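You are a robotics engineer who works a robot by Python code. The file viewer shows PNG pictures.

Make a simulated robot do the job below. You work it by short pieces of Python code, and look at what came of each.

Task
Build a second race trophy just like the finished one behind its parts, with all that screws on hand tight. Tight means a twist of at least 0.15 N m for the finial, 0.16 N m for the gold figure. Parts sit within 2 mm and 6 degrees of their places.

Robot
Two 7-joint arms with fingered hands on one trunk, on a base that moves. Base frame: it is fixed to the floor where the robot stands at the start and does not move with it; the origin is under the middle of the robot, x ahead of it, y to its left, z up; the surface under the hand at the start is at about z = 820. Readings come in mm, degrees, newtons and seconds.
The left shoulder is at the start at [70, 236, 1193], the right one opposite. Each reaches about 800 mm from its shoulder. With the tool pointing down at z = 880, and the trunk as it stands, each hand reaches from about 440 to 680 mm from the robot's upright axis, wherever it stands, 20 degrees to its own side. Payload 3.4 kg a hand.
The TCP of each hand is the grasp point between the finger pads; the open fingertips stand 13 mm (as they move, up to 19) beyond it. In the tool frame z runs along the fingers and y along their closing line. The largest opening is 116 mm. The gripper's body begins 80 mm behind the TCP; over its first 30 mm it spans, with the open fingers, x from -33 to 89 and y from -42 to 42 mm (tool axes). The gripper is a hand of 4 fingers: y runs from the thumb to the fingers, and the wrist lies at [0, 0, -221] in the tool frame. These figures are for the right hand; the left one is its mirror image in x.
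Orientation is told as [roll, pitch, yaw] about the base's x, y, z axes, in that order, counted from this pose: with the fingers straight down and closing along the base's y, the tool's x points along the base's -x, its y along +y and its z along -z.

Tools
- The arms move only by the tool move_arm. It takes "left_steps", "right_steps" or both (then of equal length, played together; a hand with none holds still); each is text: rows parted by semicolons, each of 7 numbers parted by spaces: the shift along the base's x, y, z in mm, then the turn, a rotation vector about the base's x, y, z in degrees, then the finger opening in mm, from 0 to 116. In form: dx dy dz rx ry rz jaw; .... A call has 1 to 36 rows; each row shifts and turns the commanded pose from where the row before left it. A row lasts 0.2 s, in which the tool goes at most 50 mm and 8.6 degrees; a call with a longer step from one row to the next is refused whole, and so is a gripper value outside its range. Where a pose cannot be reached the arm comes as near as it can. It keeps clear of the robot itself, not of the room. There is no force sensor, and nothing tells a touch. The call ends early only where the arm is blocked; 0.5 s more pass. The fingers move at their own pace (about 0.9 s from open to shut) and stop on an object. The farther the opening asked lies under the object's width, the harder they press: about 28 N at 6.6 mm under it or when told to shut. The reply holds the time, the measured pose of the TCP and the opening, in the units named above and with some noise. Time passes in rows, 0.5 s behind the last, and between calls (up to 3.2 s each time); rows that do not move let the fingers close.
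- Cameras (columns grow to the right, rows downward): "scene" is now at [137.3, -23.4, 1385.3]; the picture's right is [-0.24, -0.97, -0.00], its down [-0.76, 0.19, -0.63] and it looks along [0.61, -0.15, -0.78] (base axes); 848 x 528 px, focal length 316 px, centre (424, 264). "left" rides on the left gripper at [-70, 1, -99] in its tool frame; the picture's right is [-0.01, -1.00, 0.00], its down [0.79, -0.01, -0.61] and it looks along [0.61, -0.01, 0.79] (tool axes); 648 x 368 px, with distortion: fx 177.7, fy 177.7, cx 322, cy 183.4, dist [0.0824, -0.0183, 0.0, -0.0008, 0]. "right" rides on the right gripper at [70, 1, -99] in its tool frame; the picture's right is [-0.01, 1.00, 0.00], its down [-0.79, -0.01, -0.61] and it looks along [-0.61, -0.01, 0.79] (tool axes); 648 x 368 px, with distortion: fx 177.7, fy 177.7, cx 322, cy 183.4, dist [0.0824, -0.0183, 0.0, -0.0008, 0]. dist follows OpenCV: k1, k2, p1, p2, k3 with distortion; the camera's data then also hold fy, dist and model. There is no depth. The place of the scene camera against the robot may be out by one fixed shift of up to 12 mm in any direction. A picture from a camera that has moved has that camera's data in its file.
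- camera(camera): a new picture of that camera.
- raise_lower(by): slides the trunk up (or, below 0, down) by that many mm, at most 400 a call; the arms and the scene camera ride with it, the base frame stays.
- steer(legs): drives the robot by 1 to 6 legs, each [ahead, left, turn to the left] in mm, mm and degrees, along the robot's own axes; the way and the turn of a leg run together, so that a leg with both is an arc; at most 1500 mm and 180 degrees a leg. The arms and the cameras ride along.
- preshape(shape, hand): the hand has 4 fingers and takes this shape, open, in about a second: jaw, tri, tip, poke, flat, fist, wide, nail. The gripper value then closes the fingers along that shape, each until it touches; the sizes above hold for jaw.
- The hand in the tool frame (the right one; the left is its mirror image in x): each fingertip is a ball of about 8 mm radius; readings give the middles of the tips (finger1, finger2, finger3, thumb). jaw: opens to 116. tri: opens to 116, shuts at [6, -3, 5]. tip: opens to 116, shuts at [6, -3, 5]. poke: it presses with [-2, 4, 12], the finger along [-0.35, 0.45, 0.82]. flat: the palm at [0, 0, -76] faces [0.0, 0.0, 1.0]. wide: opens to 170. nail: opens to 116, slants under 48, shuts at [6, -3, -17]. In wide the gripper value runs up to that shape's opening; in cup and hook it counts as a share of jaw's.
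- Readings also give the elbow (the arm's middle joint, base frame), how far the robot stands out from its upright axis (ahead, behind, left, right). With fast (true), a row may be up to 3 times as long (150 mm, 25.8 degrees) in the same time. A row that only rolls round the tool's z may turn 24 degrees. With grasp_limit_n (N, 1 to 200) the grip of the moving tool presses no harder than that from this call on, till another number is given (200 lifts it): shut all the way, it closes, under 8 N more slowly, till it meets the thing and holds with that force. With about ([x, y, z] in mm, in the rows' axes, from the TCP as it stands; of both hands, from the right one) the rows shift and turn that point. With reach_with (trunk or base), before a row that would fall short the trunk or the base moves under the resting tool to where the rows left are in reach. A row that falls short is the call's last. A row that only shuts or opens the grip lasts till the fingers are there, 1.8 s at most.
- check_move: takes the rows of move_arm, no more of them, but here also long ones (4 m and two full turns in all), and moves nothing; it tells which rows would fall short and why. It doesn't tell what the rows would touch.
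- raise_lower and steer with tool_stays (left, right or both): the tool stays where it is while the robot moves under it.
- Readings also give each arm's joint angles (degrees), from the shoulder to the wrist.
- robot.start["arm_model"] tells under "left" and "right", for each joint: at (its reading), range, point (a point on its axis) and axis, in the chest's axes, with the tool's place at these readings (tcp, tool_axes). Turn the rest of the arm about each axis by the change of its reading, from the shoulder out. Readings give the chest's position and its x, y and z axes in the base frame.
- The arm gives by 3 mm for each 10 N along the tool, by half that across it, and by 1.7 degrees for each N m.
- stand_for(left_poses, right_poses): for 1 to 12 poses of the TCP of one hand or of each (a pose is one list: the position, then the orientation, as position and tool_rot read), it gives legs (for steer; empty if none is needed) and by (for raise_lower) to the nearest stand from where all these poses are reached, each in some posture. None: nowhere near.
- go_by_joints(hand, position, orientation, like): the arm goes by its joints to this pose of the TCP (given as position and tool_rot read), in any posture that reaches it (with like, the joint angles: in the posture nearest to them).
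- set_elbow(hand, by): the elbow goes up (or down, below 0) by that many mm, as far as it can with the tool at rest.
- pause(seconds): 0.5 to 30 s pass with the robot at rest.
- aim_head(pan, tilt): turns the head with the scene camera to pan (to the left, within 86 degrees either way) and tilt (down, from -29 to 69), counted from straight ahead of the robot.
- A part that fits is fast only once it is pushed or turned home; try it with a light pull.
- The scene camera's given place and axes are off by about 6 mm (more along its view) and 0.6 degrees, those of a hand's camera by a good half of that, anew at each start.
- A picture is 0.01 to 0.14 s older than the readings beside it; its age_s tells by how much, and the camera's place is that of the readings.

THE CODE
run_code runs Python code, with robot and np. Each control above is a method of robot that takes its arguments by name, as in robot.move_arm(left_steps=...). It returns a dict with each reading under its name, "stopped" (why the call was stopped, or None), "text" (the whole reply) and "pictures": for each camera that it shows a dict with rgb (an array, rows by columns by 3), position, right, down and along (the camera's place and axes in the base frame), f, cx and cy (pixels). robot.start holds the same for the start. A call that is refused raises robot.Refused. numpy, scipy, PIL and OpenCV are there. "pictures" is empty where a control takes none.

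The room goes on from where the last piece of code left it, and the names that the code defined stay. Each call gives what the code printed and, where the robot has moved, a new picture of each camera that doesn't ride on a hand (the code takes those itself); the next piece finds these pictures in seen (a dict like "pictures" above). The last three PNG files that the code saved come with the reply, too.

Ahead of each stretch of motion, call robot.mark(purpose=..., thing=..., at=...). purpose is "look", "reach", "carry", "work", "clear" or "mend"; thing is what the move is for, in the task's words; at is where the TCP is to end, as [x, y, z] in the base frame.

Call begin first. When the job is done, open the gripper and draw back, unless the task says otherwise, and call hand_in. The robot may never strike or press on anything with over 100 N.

Request:
begin()

```text
The code runs in /workdir/runs/start0.
clock: 0.0
left_position: [342.5, -68.1, 1095.9]
left_tool_rot: [0.1, 0.0, 0.1]
left_opening: 115.9
left_shape: jaw
left_fingertips: [[-18.8, 66.1, 5.5], [19.1, 66.1, 4.9], [18.9, -65.9, 5.0], [-19.1, -66.0, 4.7]]
left_joint angles: [96.8, 3.7, -74.0, 97.6, -80.9, 105.2, 6.0]
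left_elbow: [340.7, 223.6, 1233.0]
right_position: [328.8, -400.4, 1118.9]
right_tool_rot: [0.1, 0.1, 0.1]
right_opening: 115.9
right_shape: jaw
right_fingertips: [[19.3, 65.8, 5.1], [-18.8, 66.6, 5.4], [-19.0, -65.6, 4.5], [19.1, -66.5, 4.5]]
right_joint angles: [25.0, 127.4, -14.8, 120.2, -53.9, 85.2, 105.5]
right_elbow: [24.8, -457.3, 1351.5]
trunk travel left (down, up): [-700.0, 240.0]
robot x, y, heading: [-2.1, -0.4, 0.2]
stands out: [437.0, 263.0, 296.0, 533.0]
chest position: [1.8, -1.3, 1193.2]
chest axes: [[1.0, 0.0, -0.0019], [0.0, 1.0, 0.0016], [0.0019, -0.0016, 1.0]]
head pan, tilt: [-14.1, 51.1]
at 0 s; pictures: scene
```

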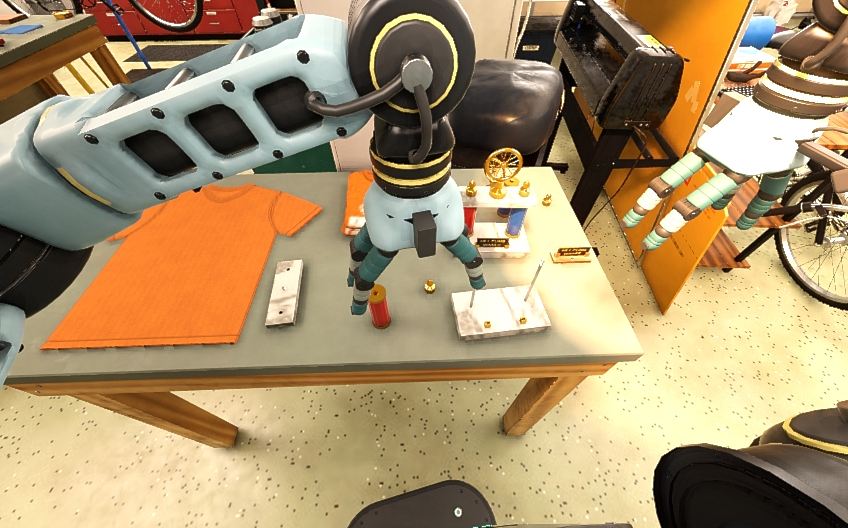

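```python
from PIL import Image
import json
print(robot.start.keys())
print(robot.start['arm_model'])
def save(p,name,scale=1,crop=None):
    im=Image.fromarray(p['rgb'])
    if crop: im=im.crop(crop)
    if scale!=1: im=im.resize((int(im.width*scale),int(im.height*scale)),Image.LANCZOS)
    im.save(name)
P={}
for c in ['scene','left','right']:
    r=robot.camera(camera=c)
    P[c]=r['pictures'][c]
    print({k:v for k,v in P[c].items() if k!='rgb'})
save(P['scene'],'s.png',4,(330,130,630,370))
save(P['left'],'l.png',2)
save(P['right'],'r.png',2)
```

```text
dict_keys(['stopped', 'text', 'clock', 'left_position', 'left_tool_rot', 'left_opening', 'left_shape', 'left_fingertips', 'left_joint angles', 'left_elbow', 'right_position', 'right_tool_rot', 'right_opening', 'right_shape', 'right_fingertips', 'right_joint angles', 'right_elbow', 'trunk travel left (down, up)', 'robot x, y, heading', 'stands out', 'chest position', 'chest axes', 'head pan, tilt', 'pictures', 'arm_model'])
{'left': {'at': [96.77, 3.72, -73.97, 97.57, -80.93, 105.25, 6.02], 'range': [[-66.0, 170.0], [-23.0, 147.0], [-147.0, 147.0], [2.0, 144.0], [-164.0, 164.0], [-115.0, 115.0], [-172.0, 172.0]], 'point': [[67.7, 171.1, -0.1], [67.7, 238.0, -0.2], [149.0, 243.4, 9.6], [339.5, 228.3, 40.6], [357.8, 133.4, 70.8], [336.8, -64.5, 125.5], [337.0, -64.6, 70.5]], 'axis': [[0.0, -1.0, 0.0016], [-0.1198, 0.0016, 0.9928], [-0.9907, -0.065, -0.1194], [0.1329, -0.277, -0.9516], [0.1019, 0.9589, -0.2649], [0.9945, -0.1047, 0.0036], [-0.0034, 0.0023, 1.0]], 'slides': [False, False, False, False, False, False, False], 'tcp': [337.6, -65.0, -95.9], 'tool_axes': [[-1.0, -0.0001, -0.0034], [-0.0001, 1.0, -0.0023], [0.0034, -0.0023, -1.0]]}, 'right': {'at': [24.99, 127.37, -14.84, 120.23, -53.89, 85.18, 105.47], 'range':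 [[-66.0, 170.0], [-23.0, 147.0], [-147.0, 147.0], [2.0, 144.0], [-164.0, 164.0], [-115.0, 115.0], [-172.0, 172.0]], 'point': [[67.7, -167.3, 0.5], [67.7, -234.2, 0.6], [46.6, -299.3, 45.8], [24.8, -455.7, 157.7], [125.6, -451.8, 166.7], [323.9, -397.0, 149.8], [324.0, -397.1, 94.8]], 'axis': [[0.0, -1.0, 0.0016], [-0.9055, -0.0007, -0.4243], [-0.2575, -0.7939, 0.5509], [-0.094, 0.588, 0.8034], [0.9606, 0.2657, -0.082], [-0.2668, 0.9637, -0.003], [0.0028, -0.0023, -1.0]], 'slides': [False, False, False, False, False, False, False], 'tcp': [324.5, -397.5, -71.7], 'tool_axes': [[-1.0, -0.0001, -0.0028], [-0.0001, 1.0, -0.0023], [0.0028, -0.0023, -1.0]]}}
{'position': array([ 137.3,  -23.4, 1385.3]), 'right': array([-0.2434, -0.9699, -0.0011]), 'down': array([-0.7558,  0.1904, -0.6265]), 'along': array([ 0.6079, -0.1516, -0.7794]), 'f': 316.2, 'cx': 424.0, 'cy': 264.0, 'age_s': 0.014}
{'position': array([ 411.7,  -68.6, 1193.4]), 'right': array([ 9.3e-03, -1.0e+00, -3.0e-04]), 'down': array([-0.7946, -0.0075,  0.6071]), 'along': array([-0.6071, -0.0054, -0.7946]), 'f': 177.7, 'cx': 322.0, 'cy': 183.4, 'fy': 177.7, 'dist': array([ 0.0824, -0.0183,  0.    , -0.0008,  0.    ]), 'model': 'radial', 'age_s': 0.018}
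{'position': array([ 258.4, -400.9, 1217.2]), 'right': array([9.6e-03, 1.0e+00, 3.0e-04]), 'down': array([ 0.795 , -0.0078,  0.6065]), 'along': array([ 0.6065, -0.0056, -0.795 ]), 'f': 177.7, 'cx': 322.0, 'cy': 183.4, 'fy': 177.7, 'dist': array([ 0.0824, -0.0183,  0.    , -0.0008,  0.    ]), 'model': 'radial', 'age_s': 0.028}
at 0 s; pictures: s.png, l.png, r.png
```

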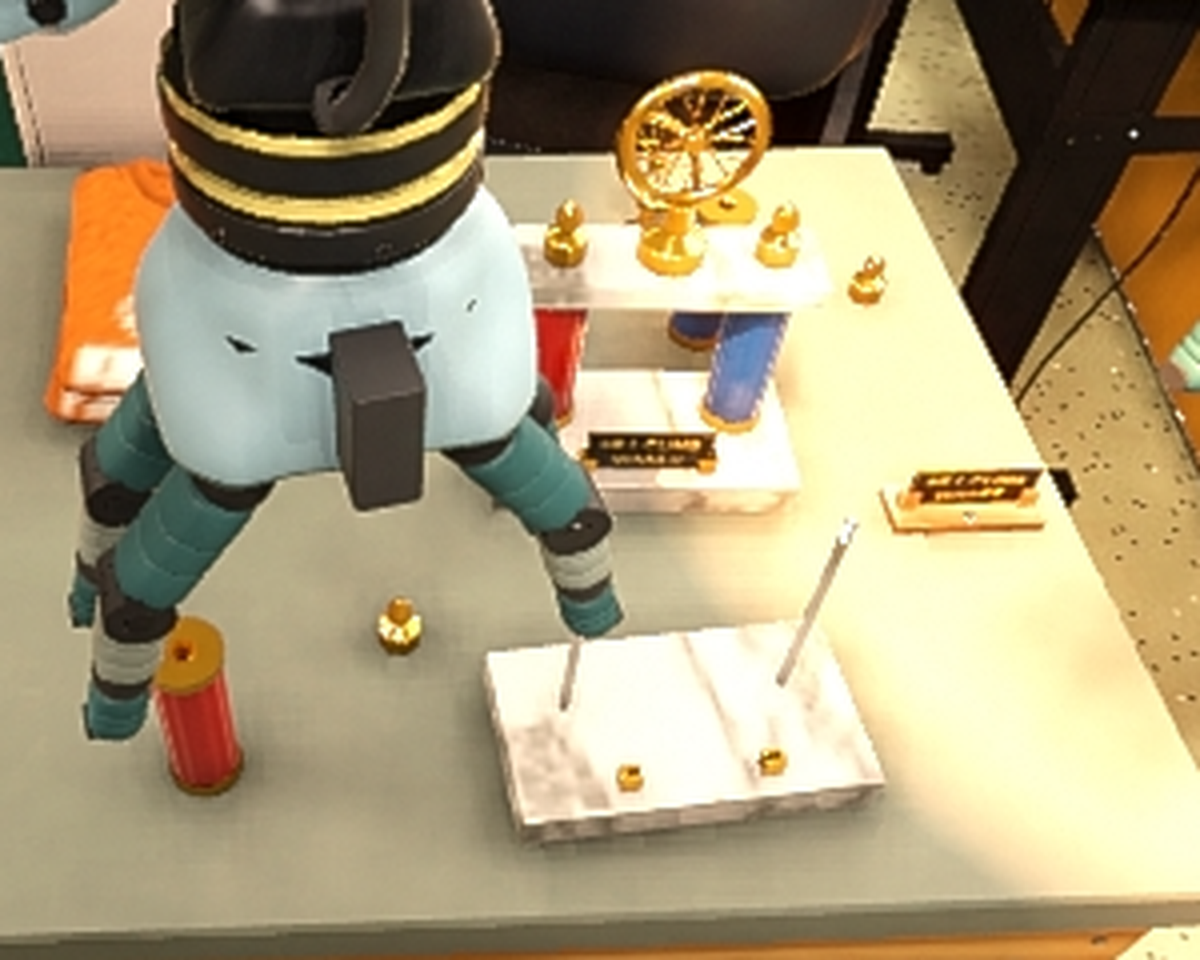

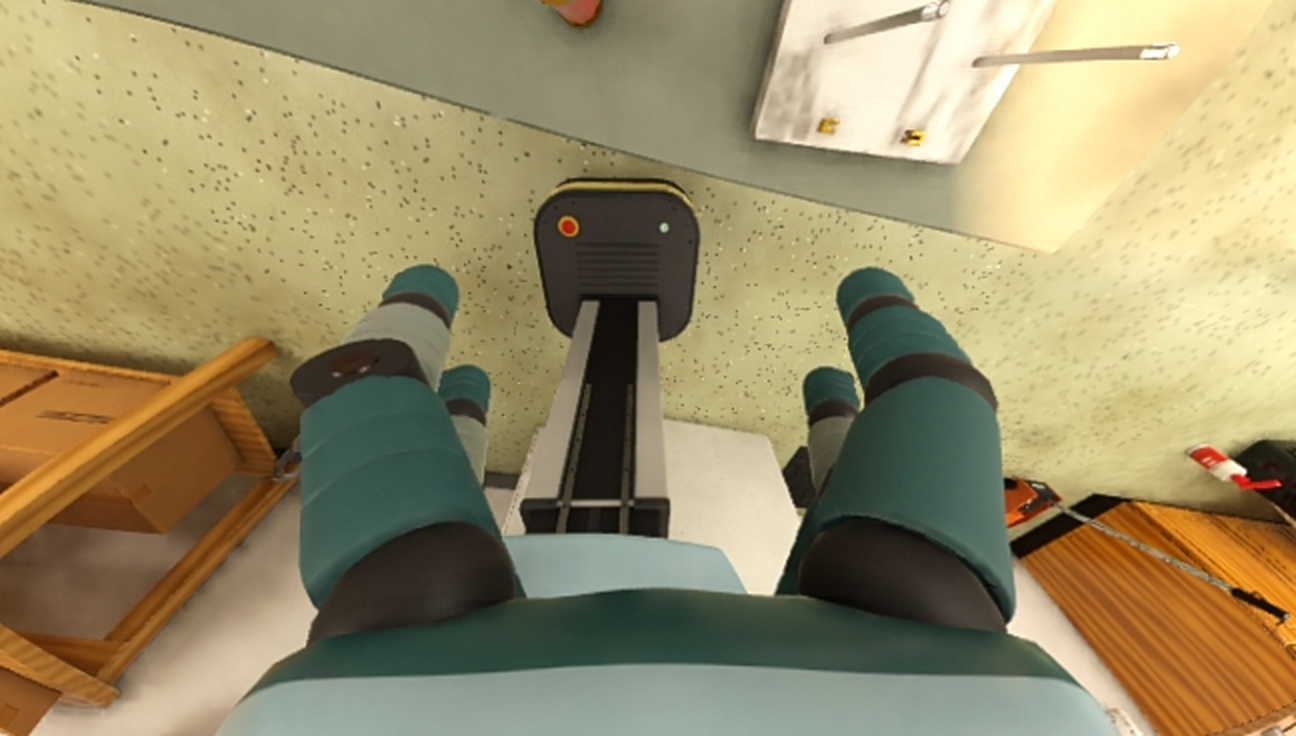

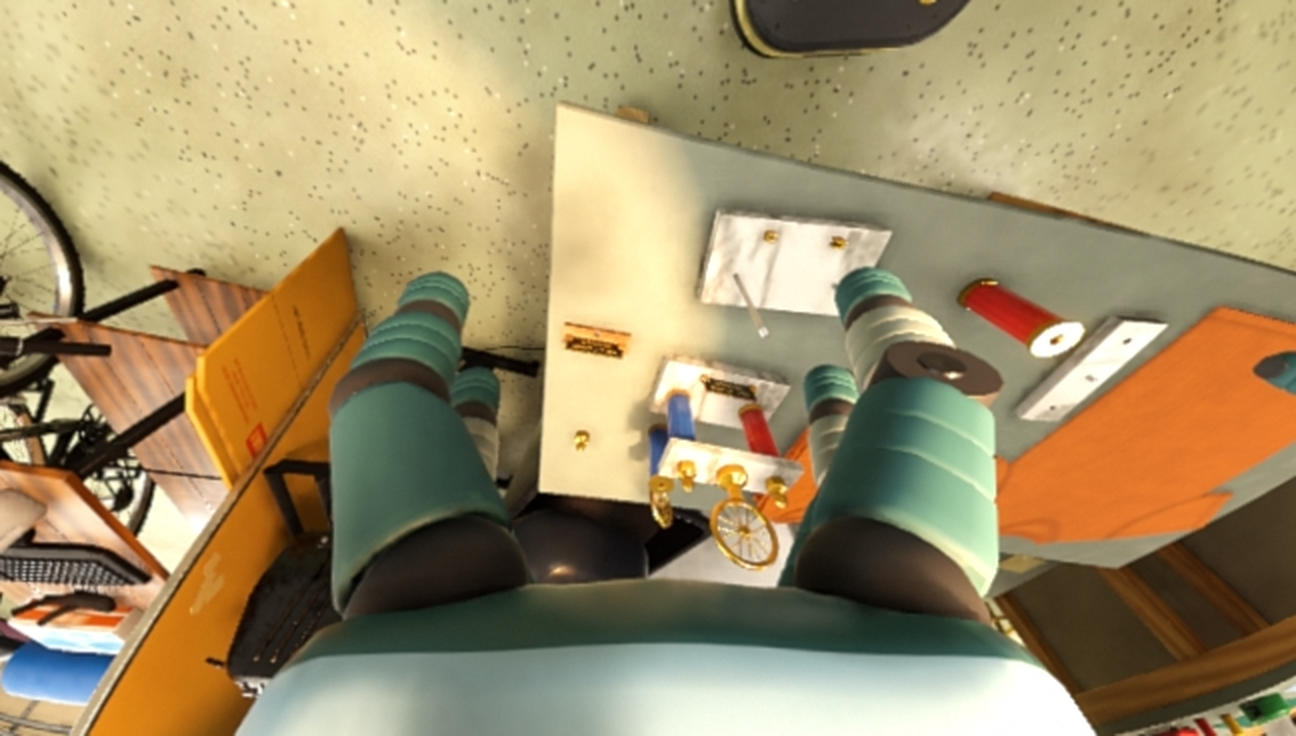

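```python
im=Image.fromarray(P['right']['rgb']).crop((260,85,440,295)).rotate(180).resize((1080,1260),Image.LANCZOS); im.save('r.png')
save(P['scene'],'s.png',8,(450,135,610,275))
save(P['scene'],'s2.png',6,(250,245,450,345))
```

```text
at 0 s; pictures: r.png, s.png, s2.png
```

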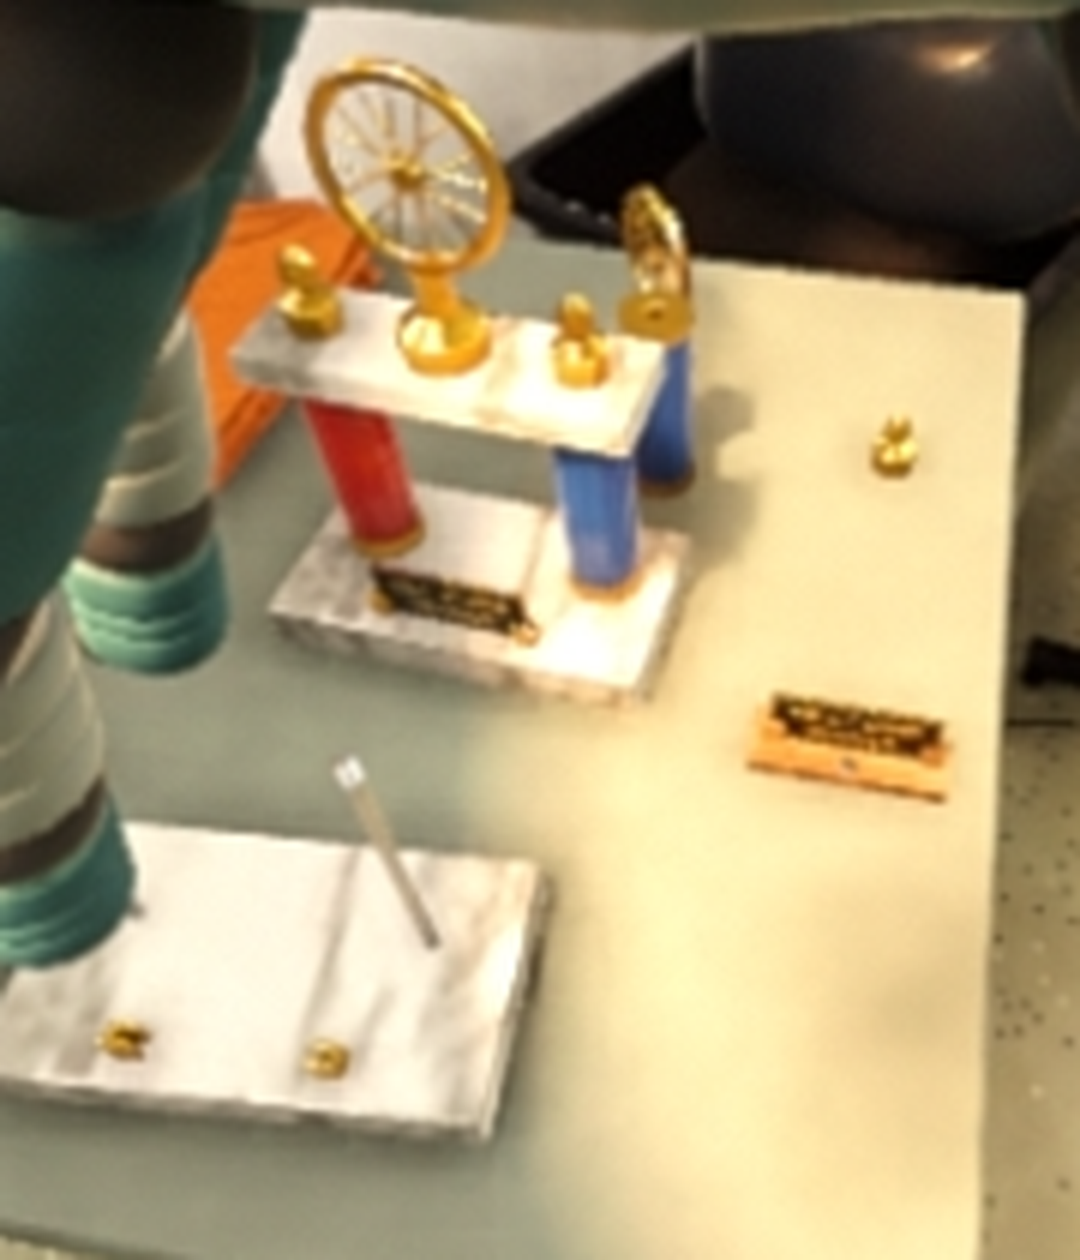

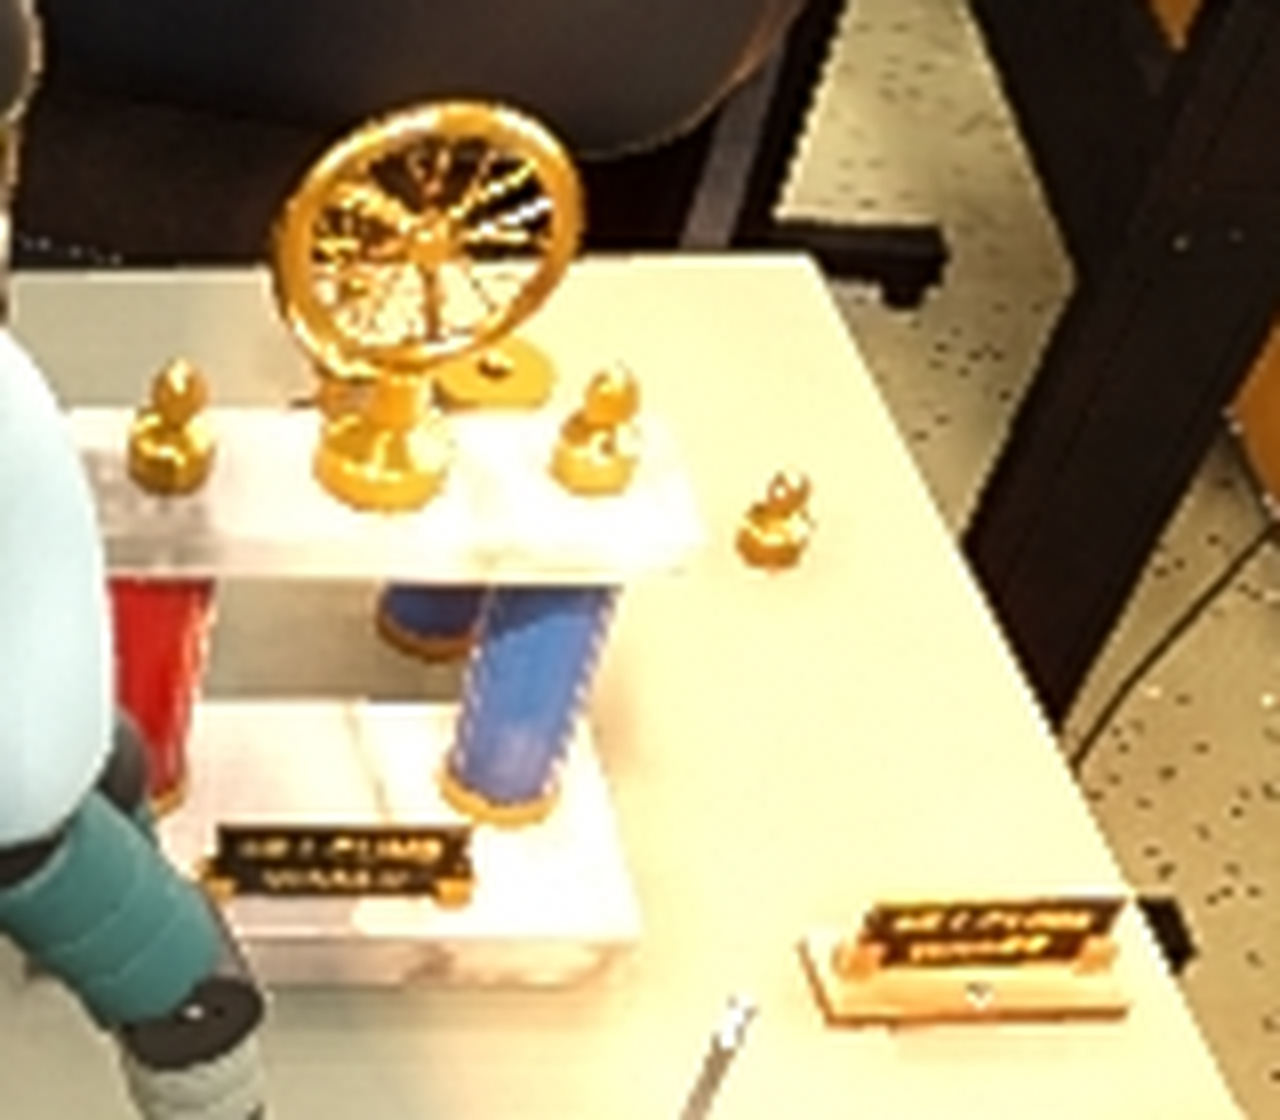

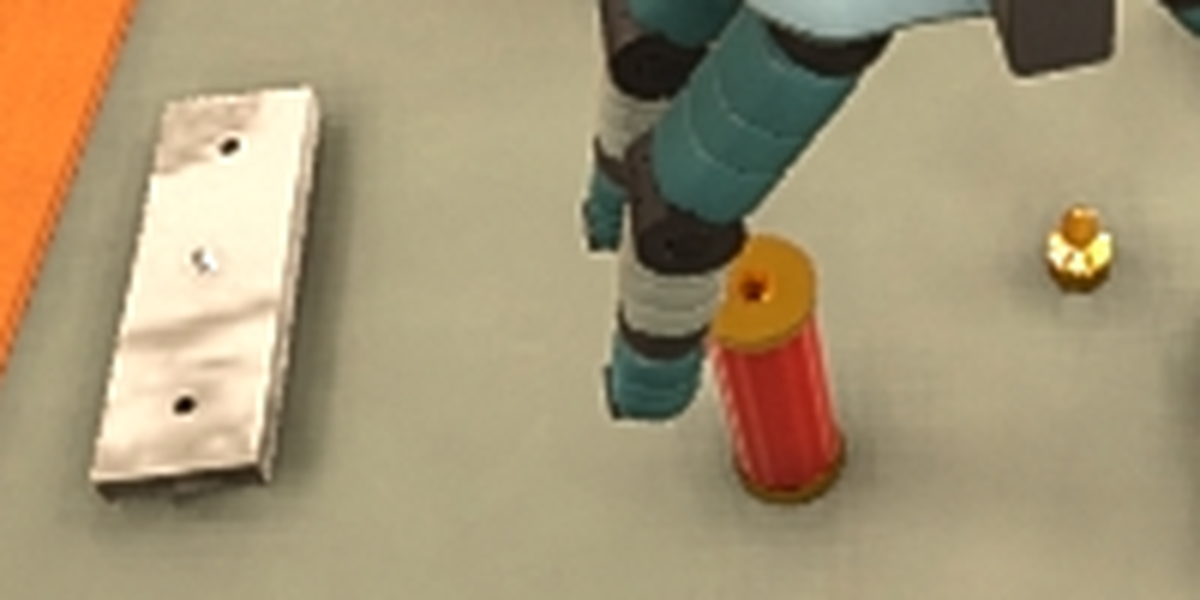

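```python
import cv2
from scipy.spatial.transform import Rotation as Rot
from scipy.optimize import least_squares
np.set_printoptions(precision=1,suppress=True,linewidth=160)
def camR(p):
    M=np.array([p['right'],p['down'],p['along']],float).T
    U,_,Vt=np.linalg.svd(M); return U@Vt
def Kd(p):
    K=np.array([[p['f'],0,p['cx']],[0,p.get('fy',p['f']),p['cy']],[0,0,1.]])
    return K,np.array(p.get('dist',np.zeros(5)),float)
def ray(p,uv):
    K,d=Kd(p)
    n=cv2.undistortPointsIter(np.array([[uv]],float),K,d,None,None,(cv2.TERM_CRITERIA_COUNT|cv2.TERM_CRITERIA_EPS,100,1e-9))[0,0]
    v=camR(p)@np.array([n[0],n[1],1.]); return np.array(p['position'],float),v/np.linalg.norm(v)
def onz(p,uv,z):
    o,v=ray(p,uv); return o+v*(z-o[2])/v[2]
def proj(p,X):
    X=np.atleast_2d(np.array(X,float)); K,d=Kd(p)
    c=(X-p['position'])@camR(p)
    x=c[:,0]/c[:,2]; y=c[:,1]/c[:,2]; r2=x*x+y*y
    k=1+d[0]*r2+d[1]*r2*r2+d[4]*r2**3
    xd=x*k+2*d[2]*x*y+d[3]*(r2+2*x*x); yd=y*k+d[2]*(r2+2*y*y)+2*d[3]*x*y
    return np.c_[K[0,0]*xd+K[0,2],K[1,1]*yd+K[1,2]]
def tri(*obs):
    A=np.zeros((3,3));b=np.zeros(3);rs=[ray(p,uv) for p,uv in obs]
    for o,v in rs:
        M=np.eye(3)-np.outer(v,v);A+=M;b+=M@o
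    X=np.linalg.solve(A,b)
    return X,[round(float(np.linalg.norm(np.cross(X-o,v))),1) for o,v in rs]
S,L,R=P['scene'],P['left'],P['right']
def z4(x,y): return (330+x/4-.5,130+y/4-.5)
def z8(x,y): return (450+x/8-.5,135+y/8-.5)
def z6(x,y): return (250+x/6-.5,245+y/6-.5)
def r6(x,y): return (440-x/6-.5,295-y/6-.5)
def h2(x,y): return (x/2-.5,y/2-.5)
print('rodR foot',tri((S,z4(781,683)),(L,h2(977,62)),(R,r6(433,945))))
print('rodR top',tri((S,z4(850,521)),(L,h2(1175,50)),(R,r6(346,765))))
print('rodL foot',tri((S,z4(565,708)),(L,h2(827,39))))
print('base FR',tri((S,z4(884,783)),(L,h2(960,163)),(R,r6(490,1130))))
print('base FL',tri((S,z4(520,826)),(L,h2(754,137)),(R,h2(891,232))))
print('base BR',tri((S,z4(812,618)),(R,r6(535,862))))
print('clipL',tri((S,z4(629,776)),(L,h2(828,126)),(R,r6(124,1040))))
print('clipR',tri((S,z4(772,761)),(L,h2(913,137)),(R,r6(326,1058))))
print('table corner FR',tri((S,(642,354)),(L,h2(1052,252)),(R,h2(558,102))))
print('table corner BR',tri((S,z8(808,255)),(R,r6(1024,295))))
print('finial2',tri((S,z8(773,540)),(R,r6(893,457))))
print('blue top',tri((S,z8(492,370)),(R,r6(657,314))))
print('red top',tri((S,z6(754,290)),(R,h2(1056,340))))
print('plate hole near',tri((S,z6(184,404)),(R,h2(1126,340))))
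print('plate hole far',tri((S,z6(229,146)),(R,h2(1056,409))))
print('plate stud',tri((S,z6(203,260)),(R,h2(1091,377))))
print('model hub',tri((S,z8(425,240)),(R,r6(405,175))))
print('model finL tip',tri((S,z8(180,365)),(R,r6(293,250))))
print('model finR tip',tri((S,z8(617,370)),(R,r6(573,298))))
print('model base FR',tri((S,z8(640,938)),(R,r6(638,685))))
print('name TL',tri((S,z8(875,903)),(R,r6(775,695))))
print('name TR',tri((S,z8(1127,898)),(R,r6(945,718))))
print('finial1',onz(S,z6(1079,265),828))
```

```text
rodR foot (array([ 419.4, -303.5,  843.5]), [0.9, 2.6, 2.5])
rodR top (array([ 420.3, -303.9,  968.1]), [2.4, 2.8, 3.9])
rodL foot (array([ 435.3, -195.7,  838.9]), [1.8, 1.8])
base FR (array([ 357.4, -330.4,  838.3]), [1.9, 2.3, 2.4])
base FL (array([ 379. , -154.9,  839.3]), [2.9, 3.3, 1.4])
base BR (array([ 451.9, -336.6,  841.6]), [1.4, 1.4])
clipL (array([ 385.4, -208.4,  850.8]), [1.5, 2.6, 2.2])
clipR (array([ 377. , -276.4,  851. ]), [0.7, 2.3, 1.8])
table corner FR (array([ 271.7, -478.9,  816.2]), [0.9, 3.8, 2.9])
table corner BR (array([ 868. , -611.3,  809. ]), [0.2, 0.2])
finial2 (array([ 706.7, -508.4,  819.2]), [0.7, 0.7])
blue top (array([ 703.7, -382.4,  912.9]), [1.4, 1.4])
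red top (array([459.4, -14.7, 916.7]), [0.8, 0.8])
plate hole near (array([520.9, 179.4, 827.8]), [1.6, 1.6])
plate hole far (array([628.6, 165.3, 833.2]), [0.1, 0.1])
plate stud (array([574.9, 172.7, 833.2]), [2.3, 2.3])
model hub (array([ 620.1, -302. , 1024.7]), [2.0, 2.0])
model finL tip (array([ 635.3, -249.1,  987.1]), [1.7, 1.7])
model finR tip (array([ 605.7, -356.2,  987.4]), [1.8, 1.8])
model base FR (array([ 540.1, -373.7,  836.3]), [0.9, 0.9])
name TL (array([ 523. , -432.9,  852.8]), [1.6, 1.6])
name TR (array([ 507.8, -501.8,  854.5]), [0.2, 0.2])
finial1 [ 503.9 -126.4  828. ]
at 0 s; pictures: none, as the robot has not moved
```

```python
print('LED',tri((S,(458,512)),(L,h2(664,228))))
print('base front mid', onz(L,h2(617,182),tri((S,(458,512)),(L,h2(664,228)))[0][2]))
for nm,uv in [('legR',(505,432)),('legR2',(524,436)),('legR3',(503,420)),('legL',(235,446)),('legL2',(238,430))]:
    print(nm,onz(S,uv,0))
print('edge',onz(S,(10,378),818),onz(S,(642,354),818),onz(S,(320,366),818))
AM=robot.start['arm_model']
def fk(side,q,full=False):
    m=AM[side]; Rr=np.eye(3); t=np.zeros(3); pts=[]; axs=[]
    for i in range(7):
        a=np.array(m['axis'][i]);a/=np.linalg.norm(a); p=np.array(m['point'][i])
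        pts.append(Rr@p+t); axs.append(Rr@a)
        Ri=Rot.from_rotvec(a*np.radians(q[i]-m['at'][i])).as_matrix()
        t=t+Rr@(p-Ri@p); Rr=Rr@Ri
    pos=Rr@np.array(m['tcp'])+t; T=Rr@np.array(m['tool_axes']).T
    return (pos,T,np.array(pts),np.array(axs)) if full else (pos,T)
R0=np.diag([-1.,1,-1])
def toolR(rpy): return Rot.from_euler('xyz',rpy,degrees=True).as_matrix()@R0
def toRPY(T): return Rot.from_matrix(T@R0.T).as_euler('xyz',degrees=True)
def ik(side,pos,T,q0,chest=(0,0,1193),head=0,w=0.02):
    Rc=Rot.from_euler('z',head,degrees=True).as_matrix()
    pc=Rc.T@(np.array(pos,float)-chest); Tc=Rc.T@T
    rg=np.array(AM[side]['range']); q0=np.clip(q0,rg[:,0]+1.01,rg[:,1]-1.01)
    def f(q):
        p,M=fk(side,q); return np.r_[p-pc,300*Rot.from_matrix(M@Tc.T).as_rotvec(),w*(q-q0)]
    s=least_squares(f,q0,bounds=(rg[:,0]+1,rg[:,1]-1))
    return s.x,np.linalg.norm(s.fun[:6])
for side in ['left','right']:
    p,T,pts,ax=fk(side,AM[side]['at'],True)
    print(side,np.linalg.norm(pts[3]-pts[1]),np.linalg.norm(pts[5]-pts[3]),np.linalg.norm(p-pts[5]))
print(robot.stand_for(right_poses=[[704,-382,910,0,0,-14],[707,-508,835,0,0,-14],[770,-380,900,0,0,-14],[419,-303,1080,0,0,-14],[380,-242,865,0,0,-14]],left_poses=[[459,-15,910,0,0,0],[575,172,830,0,0,0],[427,-250,980,0,0,-90]])['text'])
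```

```text
LED (array([ 127.1, -121.8,  208.5]), [0.3, 0.3])
base front mid [232.7  -1.4 208.5]
legR [ 316.6 -395.6    0. ]
legR2 [ 285.4 -462.     0. ]
legR3 [ 358.9 -405.1    0. ]
legL [524.4 630.4   0. ]
legL2 [580.4 625.5   0. ]
edge [506.9 647.4 818. ] [ 270.4 -476.8  818. ] [394.1 108.9 818. ]
left 275.01630860732604 304.8723339366824 221.40200992764272
right 274.92375306619107 304.90803531556855 221.50137697088928
legs: None
by: None
at 0 s; pictures: scene
```

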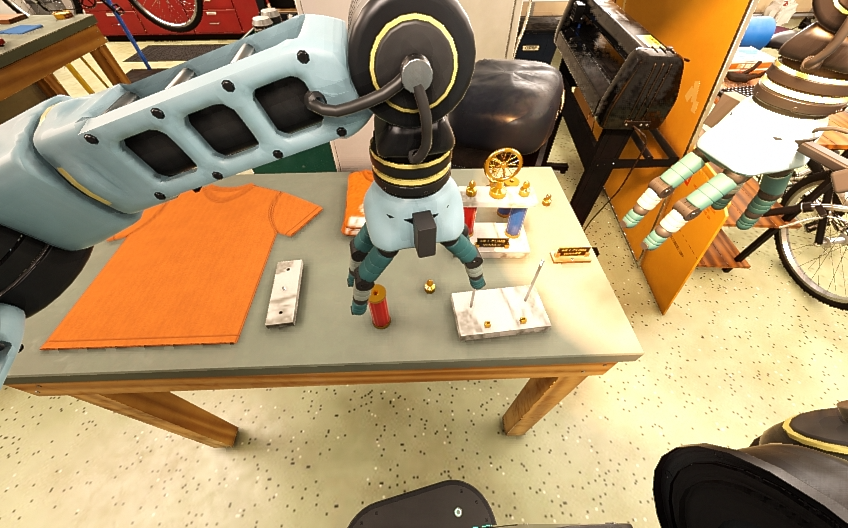

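```python
import pickle,time
SHOTS={}
def shot(cam,name,n=4):
    rs=[robot.camera(camera=cam) for _ in range(n)]
    ps=[r['pictures'][cam] for r in rs]
    p=dict(ps[-1]); p['rgb']=np.mean([q['rgb'].astype(float) for q in ps],0).round().astype(np.uint8)
    for k in ['position','right','down','along']: p[k]=np.mean([q[k] for q in ps],0)
    p['cam']=cam; p['rs']=[{k:v for k,v in r.items() if k not in('pictures','text')} for r in rs]
    p['sd']=np.std([q['position'] for q in ps],0)
    SHOTS[name]=p; return p
p=shot('right','R0',6); print(p['sd'],p['rs'][0].keys())
for r in p['rs']: print(r.get('clock'),r.get('right_position'),r.get('right_tool_rot'))
shot('left','L0');shot('scene','S0')
CMD={s:[np.array(robot.start[s+'_position'],float),toolR(robot.start[s+'_tool_rot']),116.] for s in ['left','right']}
def path(side,wps,n=None,vmax=42.,wmax=7.5,ease=True):
    # wps: list of (pos,rpy or None,jaw or None); smooth rows through them
    p0,T0,j0=CMD[side]; Ps=[p0];Ts=[T0];Js=[j0]
    for w in wps:
        Ps.append(np.array(w[0],float))
        Ts.append(Ts[-1] if len(w)<2 or w[1] is None else (toolR(w[1]) if np.ndim(w[1])==1 else w[1]))
        Js.append(Js[-1] if len(w)<3 or w[2] is None else float(w[2]))
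    rv=[Rot.from_matrix(Ts[i+1]@Ts[i].T).as_rotvec() for i in range(len(wps))]
    cost=[max(np.linalg.norm(Ps[i+1]-Ps[i])/vmax,np.degrees(np.linalg.norm(rv[i]))/wmax,1e-3) for i in range(len(wps))]
    cs=np.r_[0,np.cumsum(cost)]
    if n is None: n=int(np.ceil(cs[-1]+(1 if ease else 0)))
    wv=np.ones(n)
    if ease and n>2: wv[0]=wv[-1]=.5
    s=np.cumsum(wv)/wv.sum()*cs[-1]
    rows=[];pp,Tp=p0,T0
    for x in s:
        i=min(np.searchsorted(cs,x-1e-9)-1,len(wps)-1); i=max(i,0); f=(x-cs[i])/cost[i]
        p=Ps[i]+f*(Ps[i+1]-Ps[i]); T=Rot.from_rotvec(rv[i]*f).as_matrix()@Ts[i]; j=Js[i]+f*(Js[i+1]-Js[i])
        rows.append(np.r_[p-pp,np.degrees(Rot.from_matrix(T@Tp.T).as_rotvec()),j]); pp,Tp=p,T
    return np.array(rows)
def txt(rows): return '; '.join(' '.join('%.3f'%v for v in r) for r in rows)
def apply(side,rows):
    p,T,j=CMD[side]
    for r in rows: p=p+r[:3]; T=Rot.from_rotvec(np.radians(r[3:6])).as_matrix()@T; j=r[6]
    CMD[side]=[p,T,j]
LAST={}
def show(r,sides=('left','right')):
    LAST.update({k:v for k,v in r.items() if k!='pictures'})
    if r.get('stopped'): print('STOPPED',r['stopped']); print(r['text'])
    for s in sides:
        print(s,r[s+'_position'],r[s+'_tool_rot'],'open',r[s+'_opening'],'| cmd',CMD[s][0],toRPY(CMD[s][1]),'q',r[s+'_joint angles'])
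    print('t',r['clock'],'chest',r['chest position'])
def run(left=None,right=None,quiet=False,**kw):
    a={}
    if left is not None: a['left_steps']=txt(left)
    if right is not None: a['right_steps']=txt(right)
    r=robot.move_arm(**a,**kw)
    if left is not None: apply('left',left)
    if right is not None: apply('right',right)
    if not quiet or r.get('stopped'): show(r,[s for s,x in(('left',left),('right',right)) if x is not None])
    return r
def chk(left=None,right=None):
    a={}
    if left is not None: a['left_steps']=txt(left)
    if right is not None: a['right_steps']=txt(right)
    print(robot.check_move(**a)['text'])
rows=path('right',[((480,-455,1010),(0,0,50),70),((515,-467,920),(0,0,78),40),((515,-467,850),None,None),((515,-467,900),None,None),((420,-440,900),None,None),((340,-350,900),None,None),((380,-242,900),(0,0,83),None),((380,-242,862),None,None)])
print(len(rows)); chk(right=rows)
```

```text
[0. 0. 0.] dict_keys(['stopped', 'taken'])
None None None
None None None
None None None
None None None
None None None
None None None
24
every row is in reach
right fingertips at the last pose, as now bent (base frame): [[311.0, -252.0, 858.0], [315.0, -214.0, 858.0], [446.0, -231.0, 858.0], [442.0, -268.0, 858.0]]
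at 0 s; pictures: scene
```

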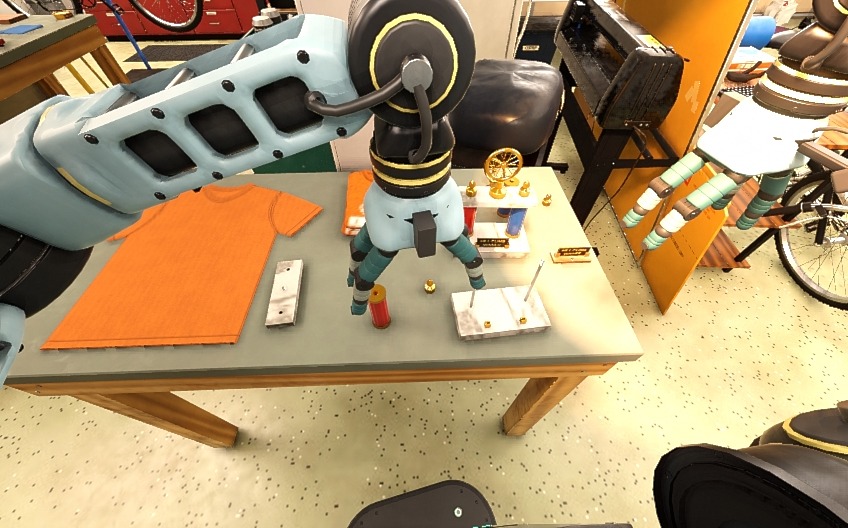

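```python
a=robot.camera(camera='right')['pictures']['right']['rgb'].astype(float); b=robot.camera(camera='right')['pictures']['right']['rgb'].astype(float)
print('grain',np.std(a-b))
robot.mark(purpose='reach',thing='name plate',at=[515,-467,850])
r=run(right=path('right',[((475,-452,1005),(0,0,48),70)]))
print(r['text'])
p=shot('right','R1'); save(p,'r.png',2); shot('scene','S1')
print({k:v for k,v in p.items() if k not in('rgb','rs')})
```

```text
grain 6.78345762793529
right [474.4, -452.9, 1005.5] [-0.1, -0.5, 48.0] open 70.1 | cmd [ 475. -452. 1005.] [ 0.  0. 48.] q [-33.0, 121.9, 17.1, 87.7, -61.6, 72.4, 49.3]
t 3.0 chest [3.6, -0.8, 1192.6]
clock: 3.0
left_position: [342.4, -67.8, 1096.0]
left_tool_rot: [0.1, 0.1, 0.1]
left_opening: 115.9
left_shape: jaw
left_fingertips: [[-18.8, 66.1, 5.5], [19.1, 66.1, 4.9], [18.9, -65.9, 5.0], [-19.1, -66.0, 4.7]]
left_joint angles: [96.8, 3.8, -73.9, 97.7, -80.8, 105.3, 6.2]
left_elbow: [341.8, 228.7, 1233.6]
right_position: [474.4, -452.9, 1005.5]
right_tool_rot: [-0.1, -0.5, 48.0]
right_opening: 70.1
right_shape: jaw
right_fingertips: [[18.8, 41.7, 5.6], [-18.8, 42.5, 4.1], [-19.2, -42.0, 5.8], [19.2, -42.9, 5.1]]
right_joint angles: [-33.0, 121.9, 17.1, 87.7, -61.6, 72.4, 49.3]
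right_elbow: [173.9, -465.5, 1307.6]
right joints allow a turn about the tool's z of: [140.0, -220.0]
trunk travel left (down, up): [-700.0, 240.0]
robot x, y, heading: [-2.1, -0.4, 0.2]
stands out: [544.0, 263.0, 296.0, 536.0]
chest position: [3.6, -0.8, 1192.6]
chest axes: [[1.0, 0.0, -0.0026], [0.0, 1.0, 0.0017], [0.0026, -0.0017, 1.0]]
head pan, tilt: [-14.1, 51.1]
{'position': array([ 427. , -505.8, 1103.8]), 'right': array([-0.7,  0.7, -0. ]), 'down': array([0.5, 0.6, 0.6]), 'along': array([ 0.4,  0.4, -0.8]), 'f': 177.7, 'cx': 322.0, 'cy': 183.4, 'fy': 177.7, 'dist': array([ 0.1, -0. ,  0. , -0. ,  0. ]), 'model': 'radial', 'age_s': 0.024, 'cam': 'right', 'sd': array([0., 0., 0.])}
at 3 s; pictures: scene, r.png
```

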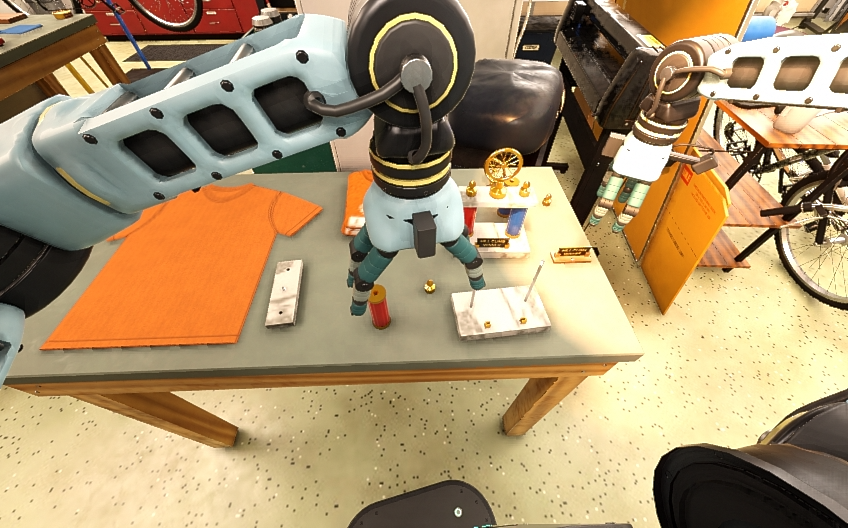

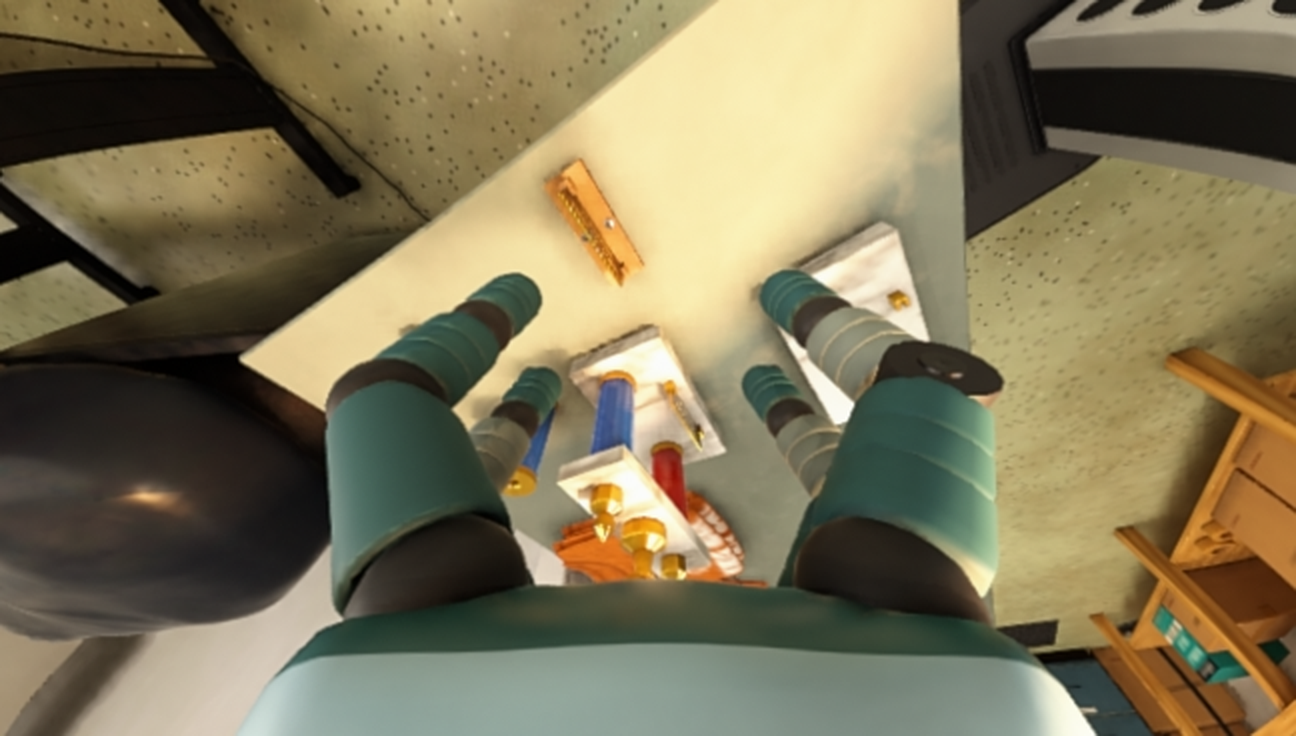

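```python
from PIL import ImageDraw
def zoom(p,c,half,name,sc=None,marks=None,lines=None,gamma=1.0,step=10,ret=False):
    if isinstance(p,str): p=SHOTS[p]
    hx,hy=(half,half) if np.isscalar(half) else half
    x0,y0=int(round(c[0]-hx)),int(round(c[1]-hy)); w,h=int(2*hx),int(2*hy)
    sc=sc or max(2,int(1100/max(w,h)))
    a=(255*(p['rgb']/255.)**gamma).astype(np.uint8)
    im=Image.fromarray(a).crop((x0,y0,x0+w,y0+h)).resize((w*sc,h*sc),Image.BICUBIC)
    d=ImageDraw.Draw(im); f=lambda u,v:((u-x0+.5)*sc,(v-y0+.5)*sc)
    for u in range(-(-x0//step)*step,x0+w,step):
        X=f(u,0)[0]; d.line([(X,0),(X,8)],fill=(0,0,255)); d.text((X+2,8),str(u),fill=(0,0,255))
    for v in range(-(-y0//step)*step,y0+h,step):
        Y=f(0,v)[1]; d.line([(0,Y),(8,Y)],fill=(0,0,255)); d.text((10,Y-5),str(v),fill=(0,0,255))
    if marks is not None:
        for u,v in marks:
            X,Y=f(u,v); d.line([(X-5,Y),(X+5,Y)],fill=(255,0,255)); d.line([(X,Y-5),(X,Y+5)],fill=(255,0,255))
    if lines is not None:
        for l in lines: d.line([f(*q) for q in l],fill=(0,255,255))
    if ret: return im
    im.save(name); print(name,'u=%g+x/%d, v=%g+y/%d'%(x0-.5,sc,y0-.5,sc))
shot('right','R1',12)
zoom('R1',(298,110),40,'a.png'); zoom('R1',(310,230),70,'b.png')
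```

```text
a.png u=257.5+x/13, v=69.5+y/13
b.png u=239.5+x/7, v=159.5+y/7
at 3 s; pictures: a.png, b.png
```

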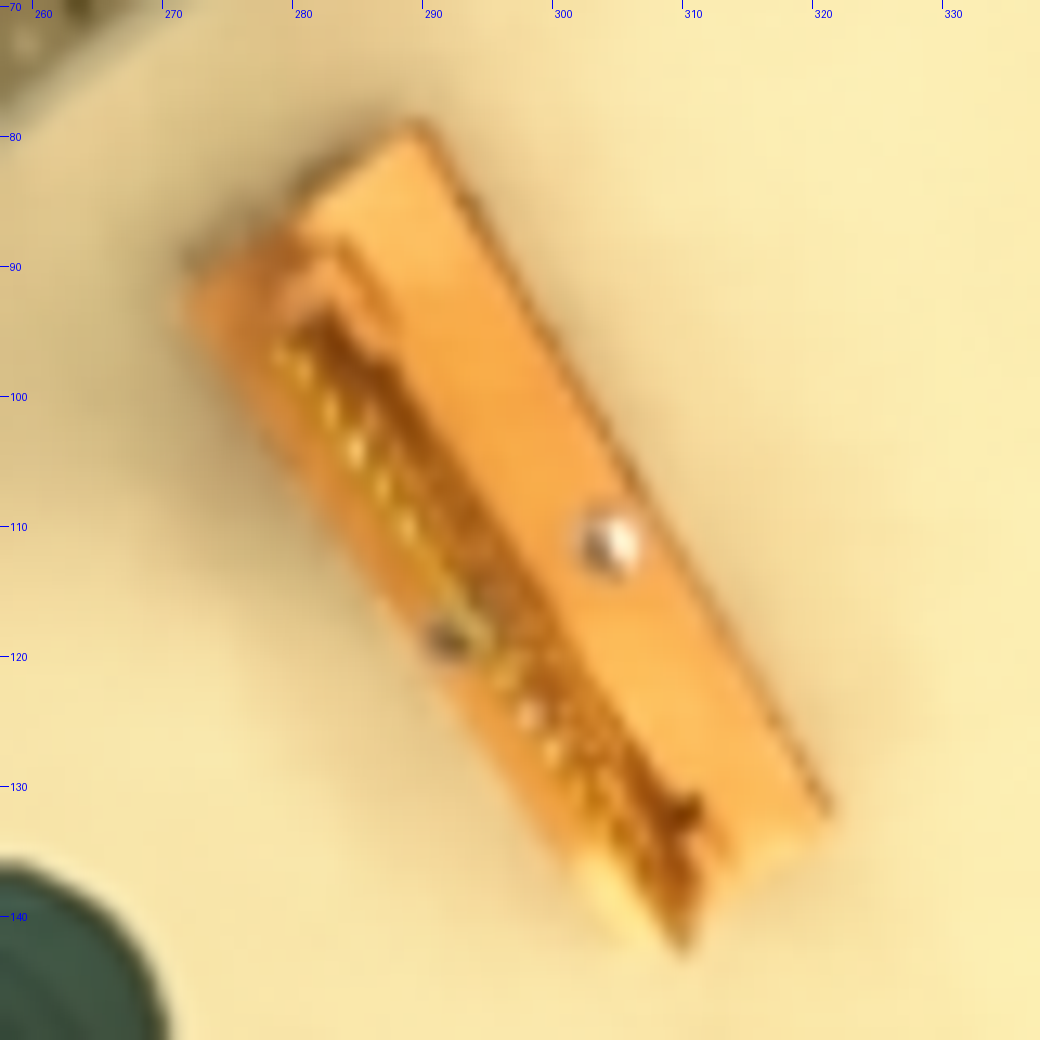

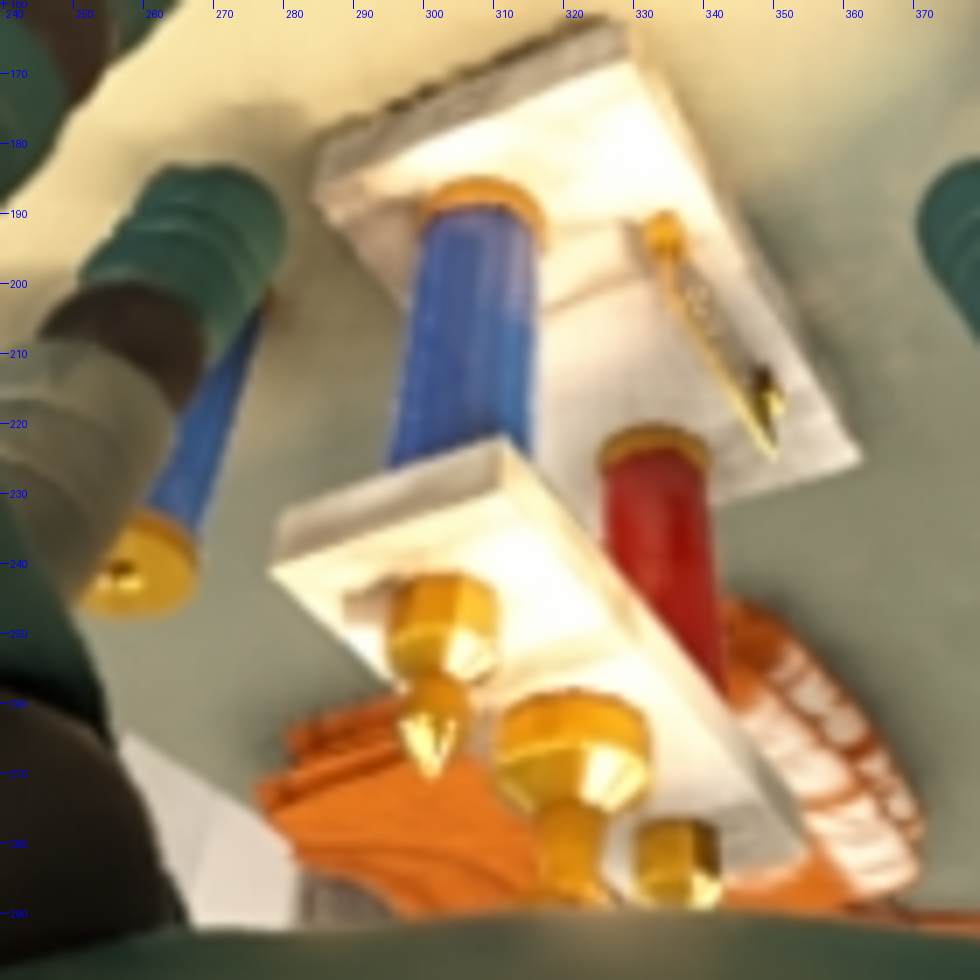

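```python
r=run(right=path('right',[((513,-467,900),(0,0,78),40)]))
p=shot('right','R2',12); save(p,'r.png',2); shot('scene','S2',8)
zoom('R2',(322,105),(70,70),'a.png')
print(r['right_fingertips'])
```

```text
right [510.7, -465.8, 901.0] [0.2, -0.3, 77.7] open 39.4 | cmd [ 513. -467.  900.] [ 0.  0. 78.] q [-60.2, 127.0, 26.6, 72.6, -57.9, 61.1, 13.3]
t 4.6 chest [3.8, -0.8, 1192.6]
a.png u=251.5+x/7, v=34.5+y/7
[[19.3, 27.6, 5.5], [-18.5, 27.3, 4.6], [-19.0, -26.6, 5.7], [18.8, -28.4, 5.6]]
at 5 s; pictures: scene, r.png, a.png
```

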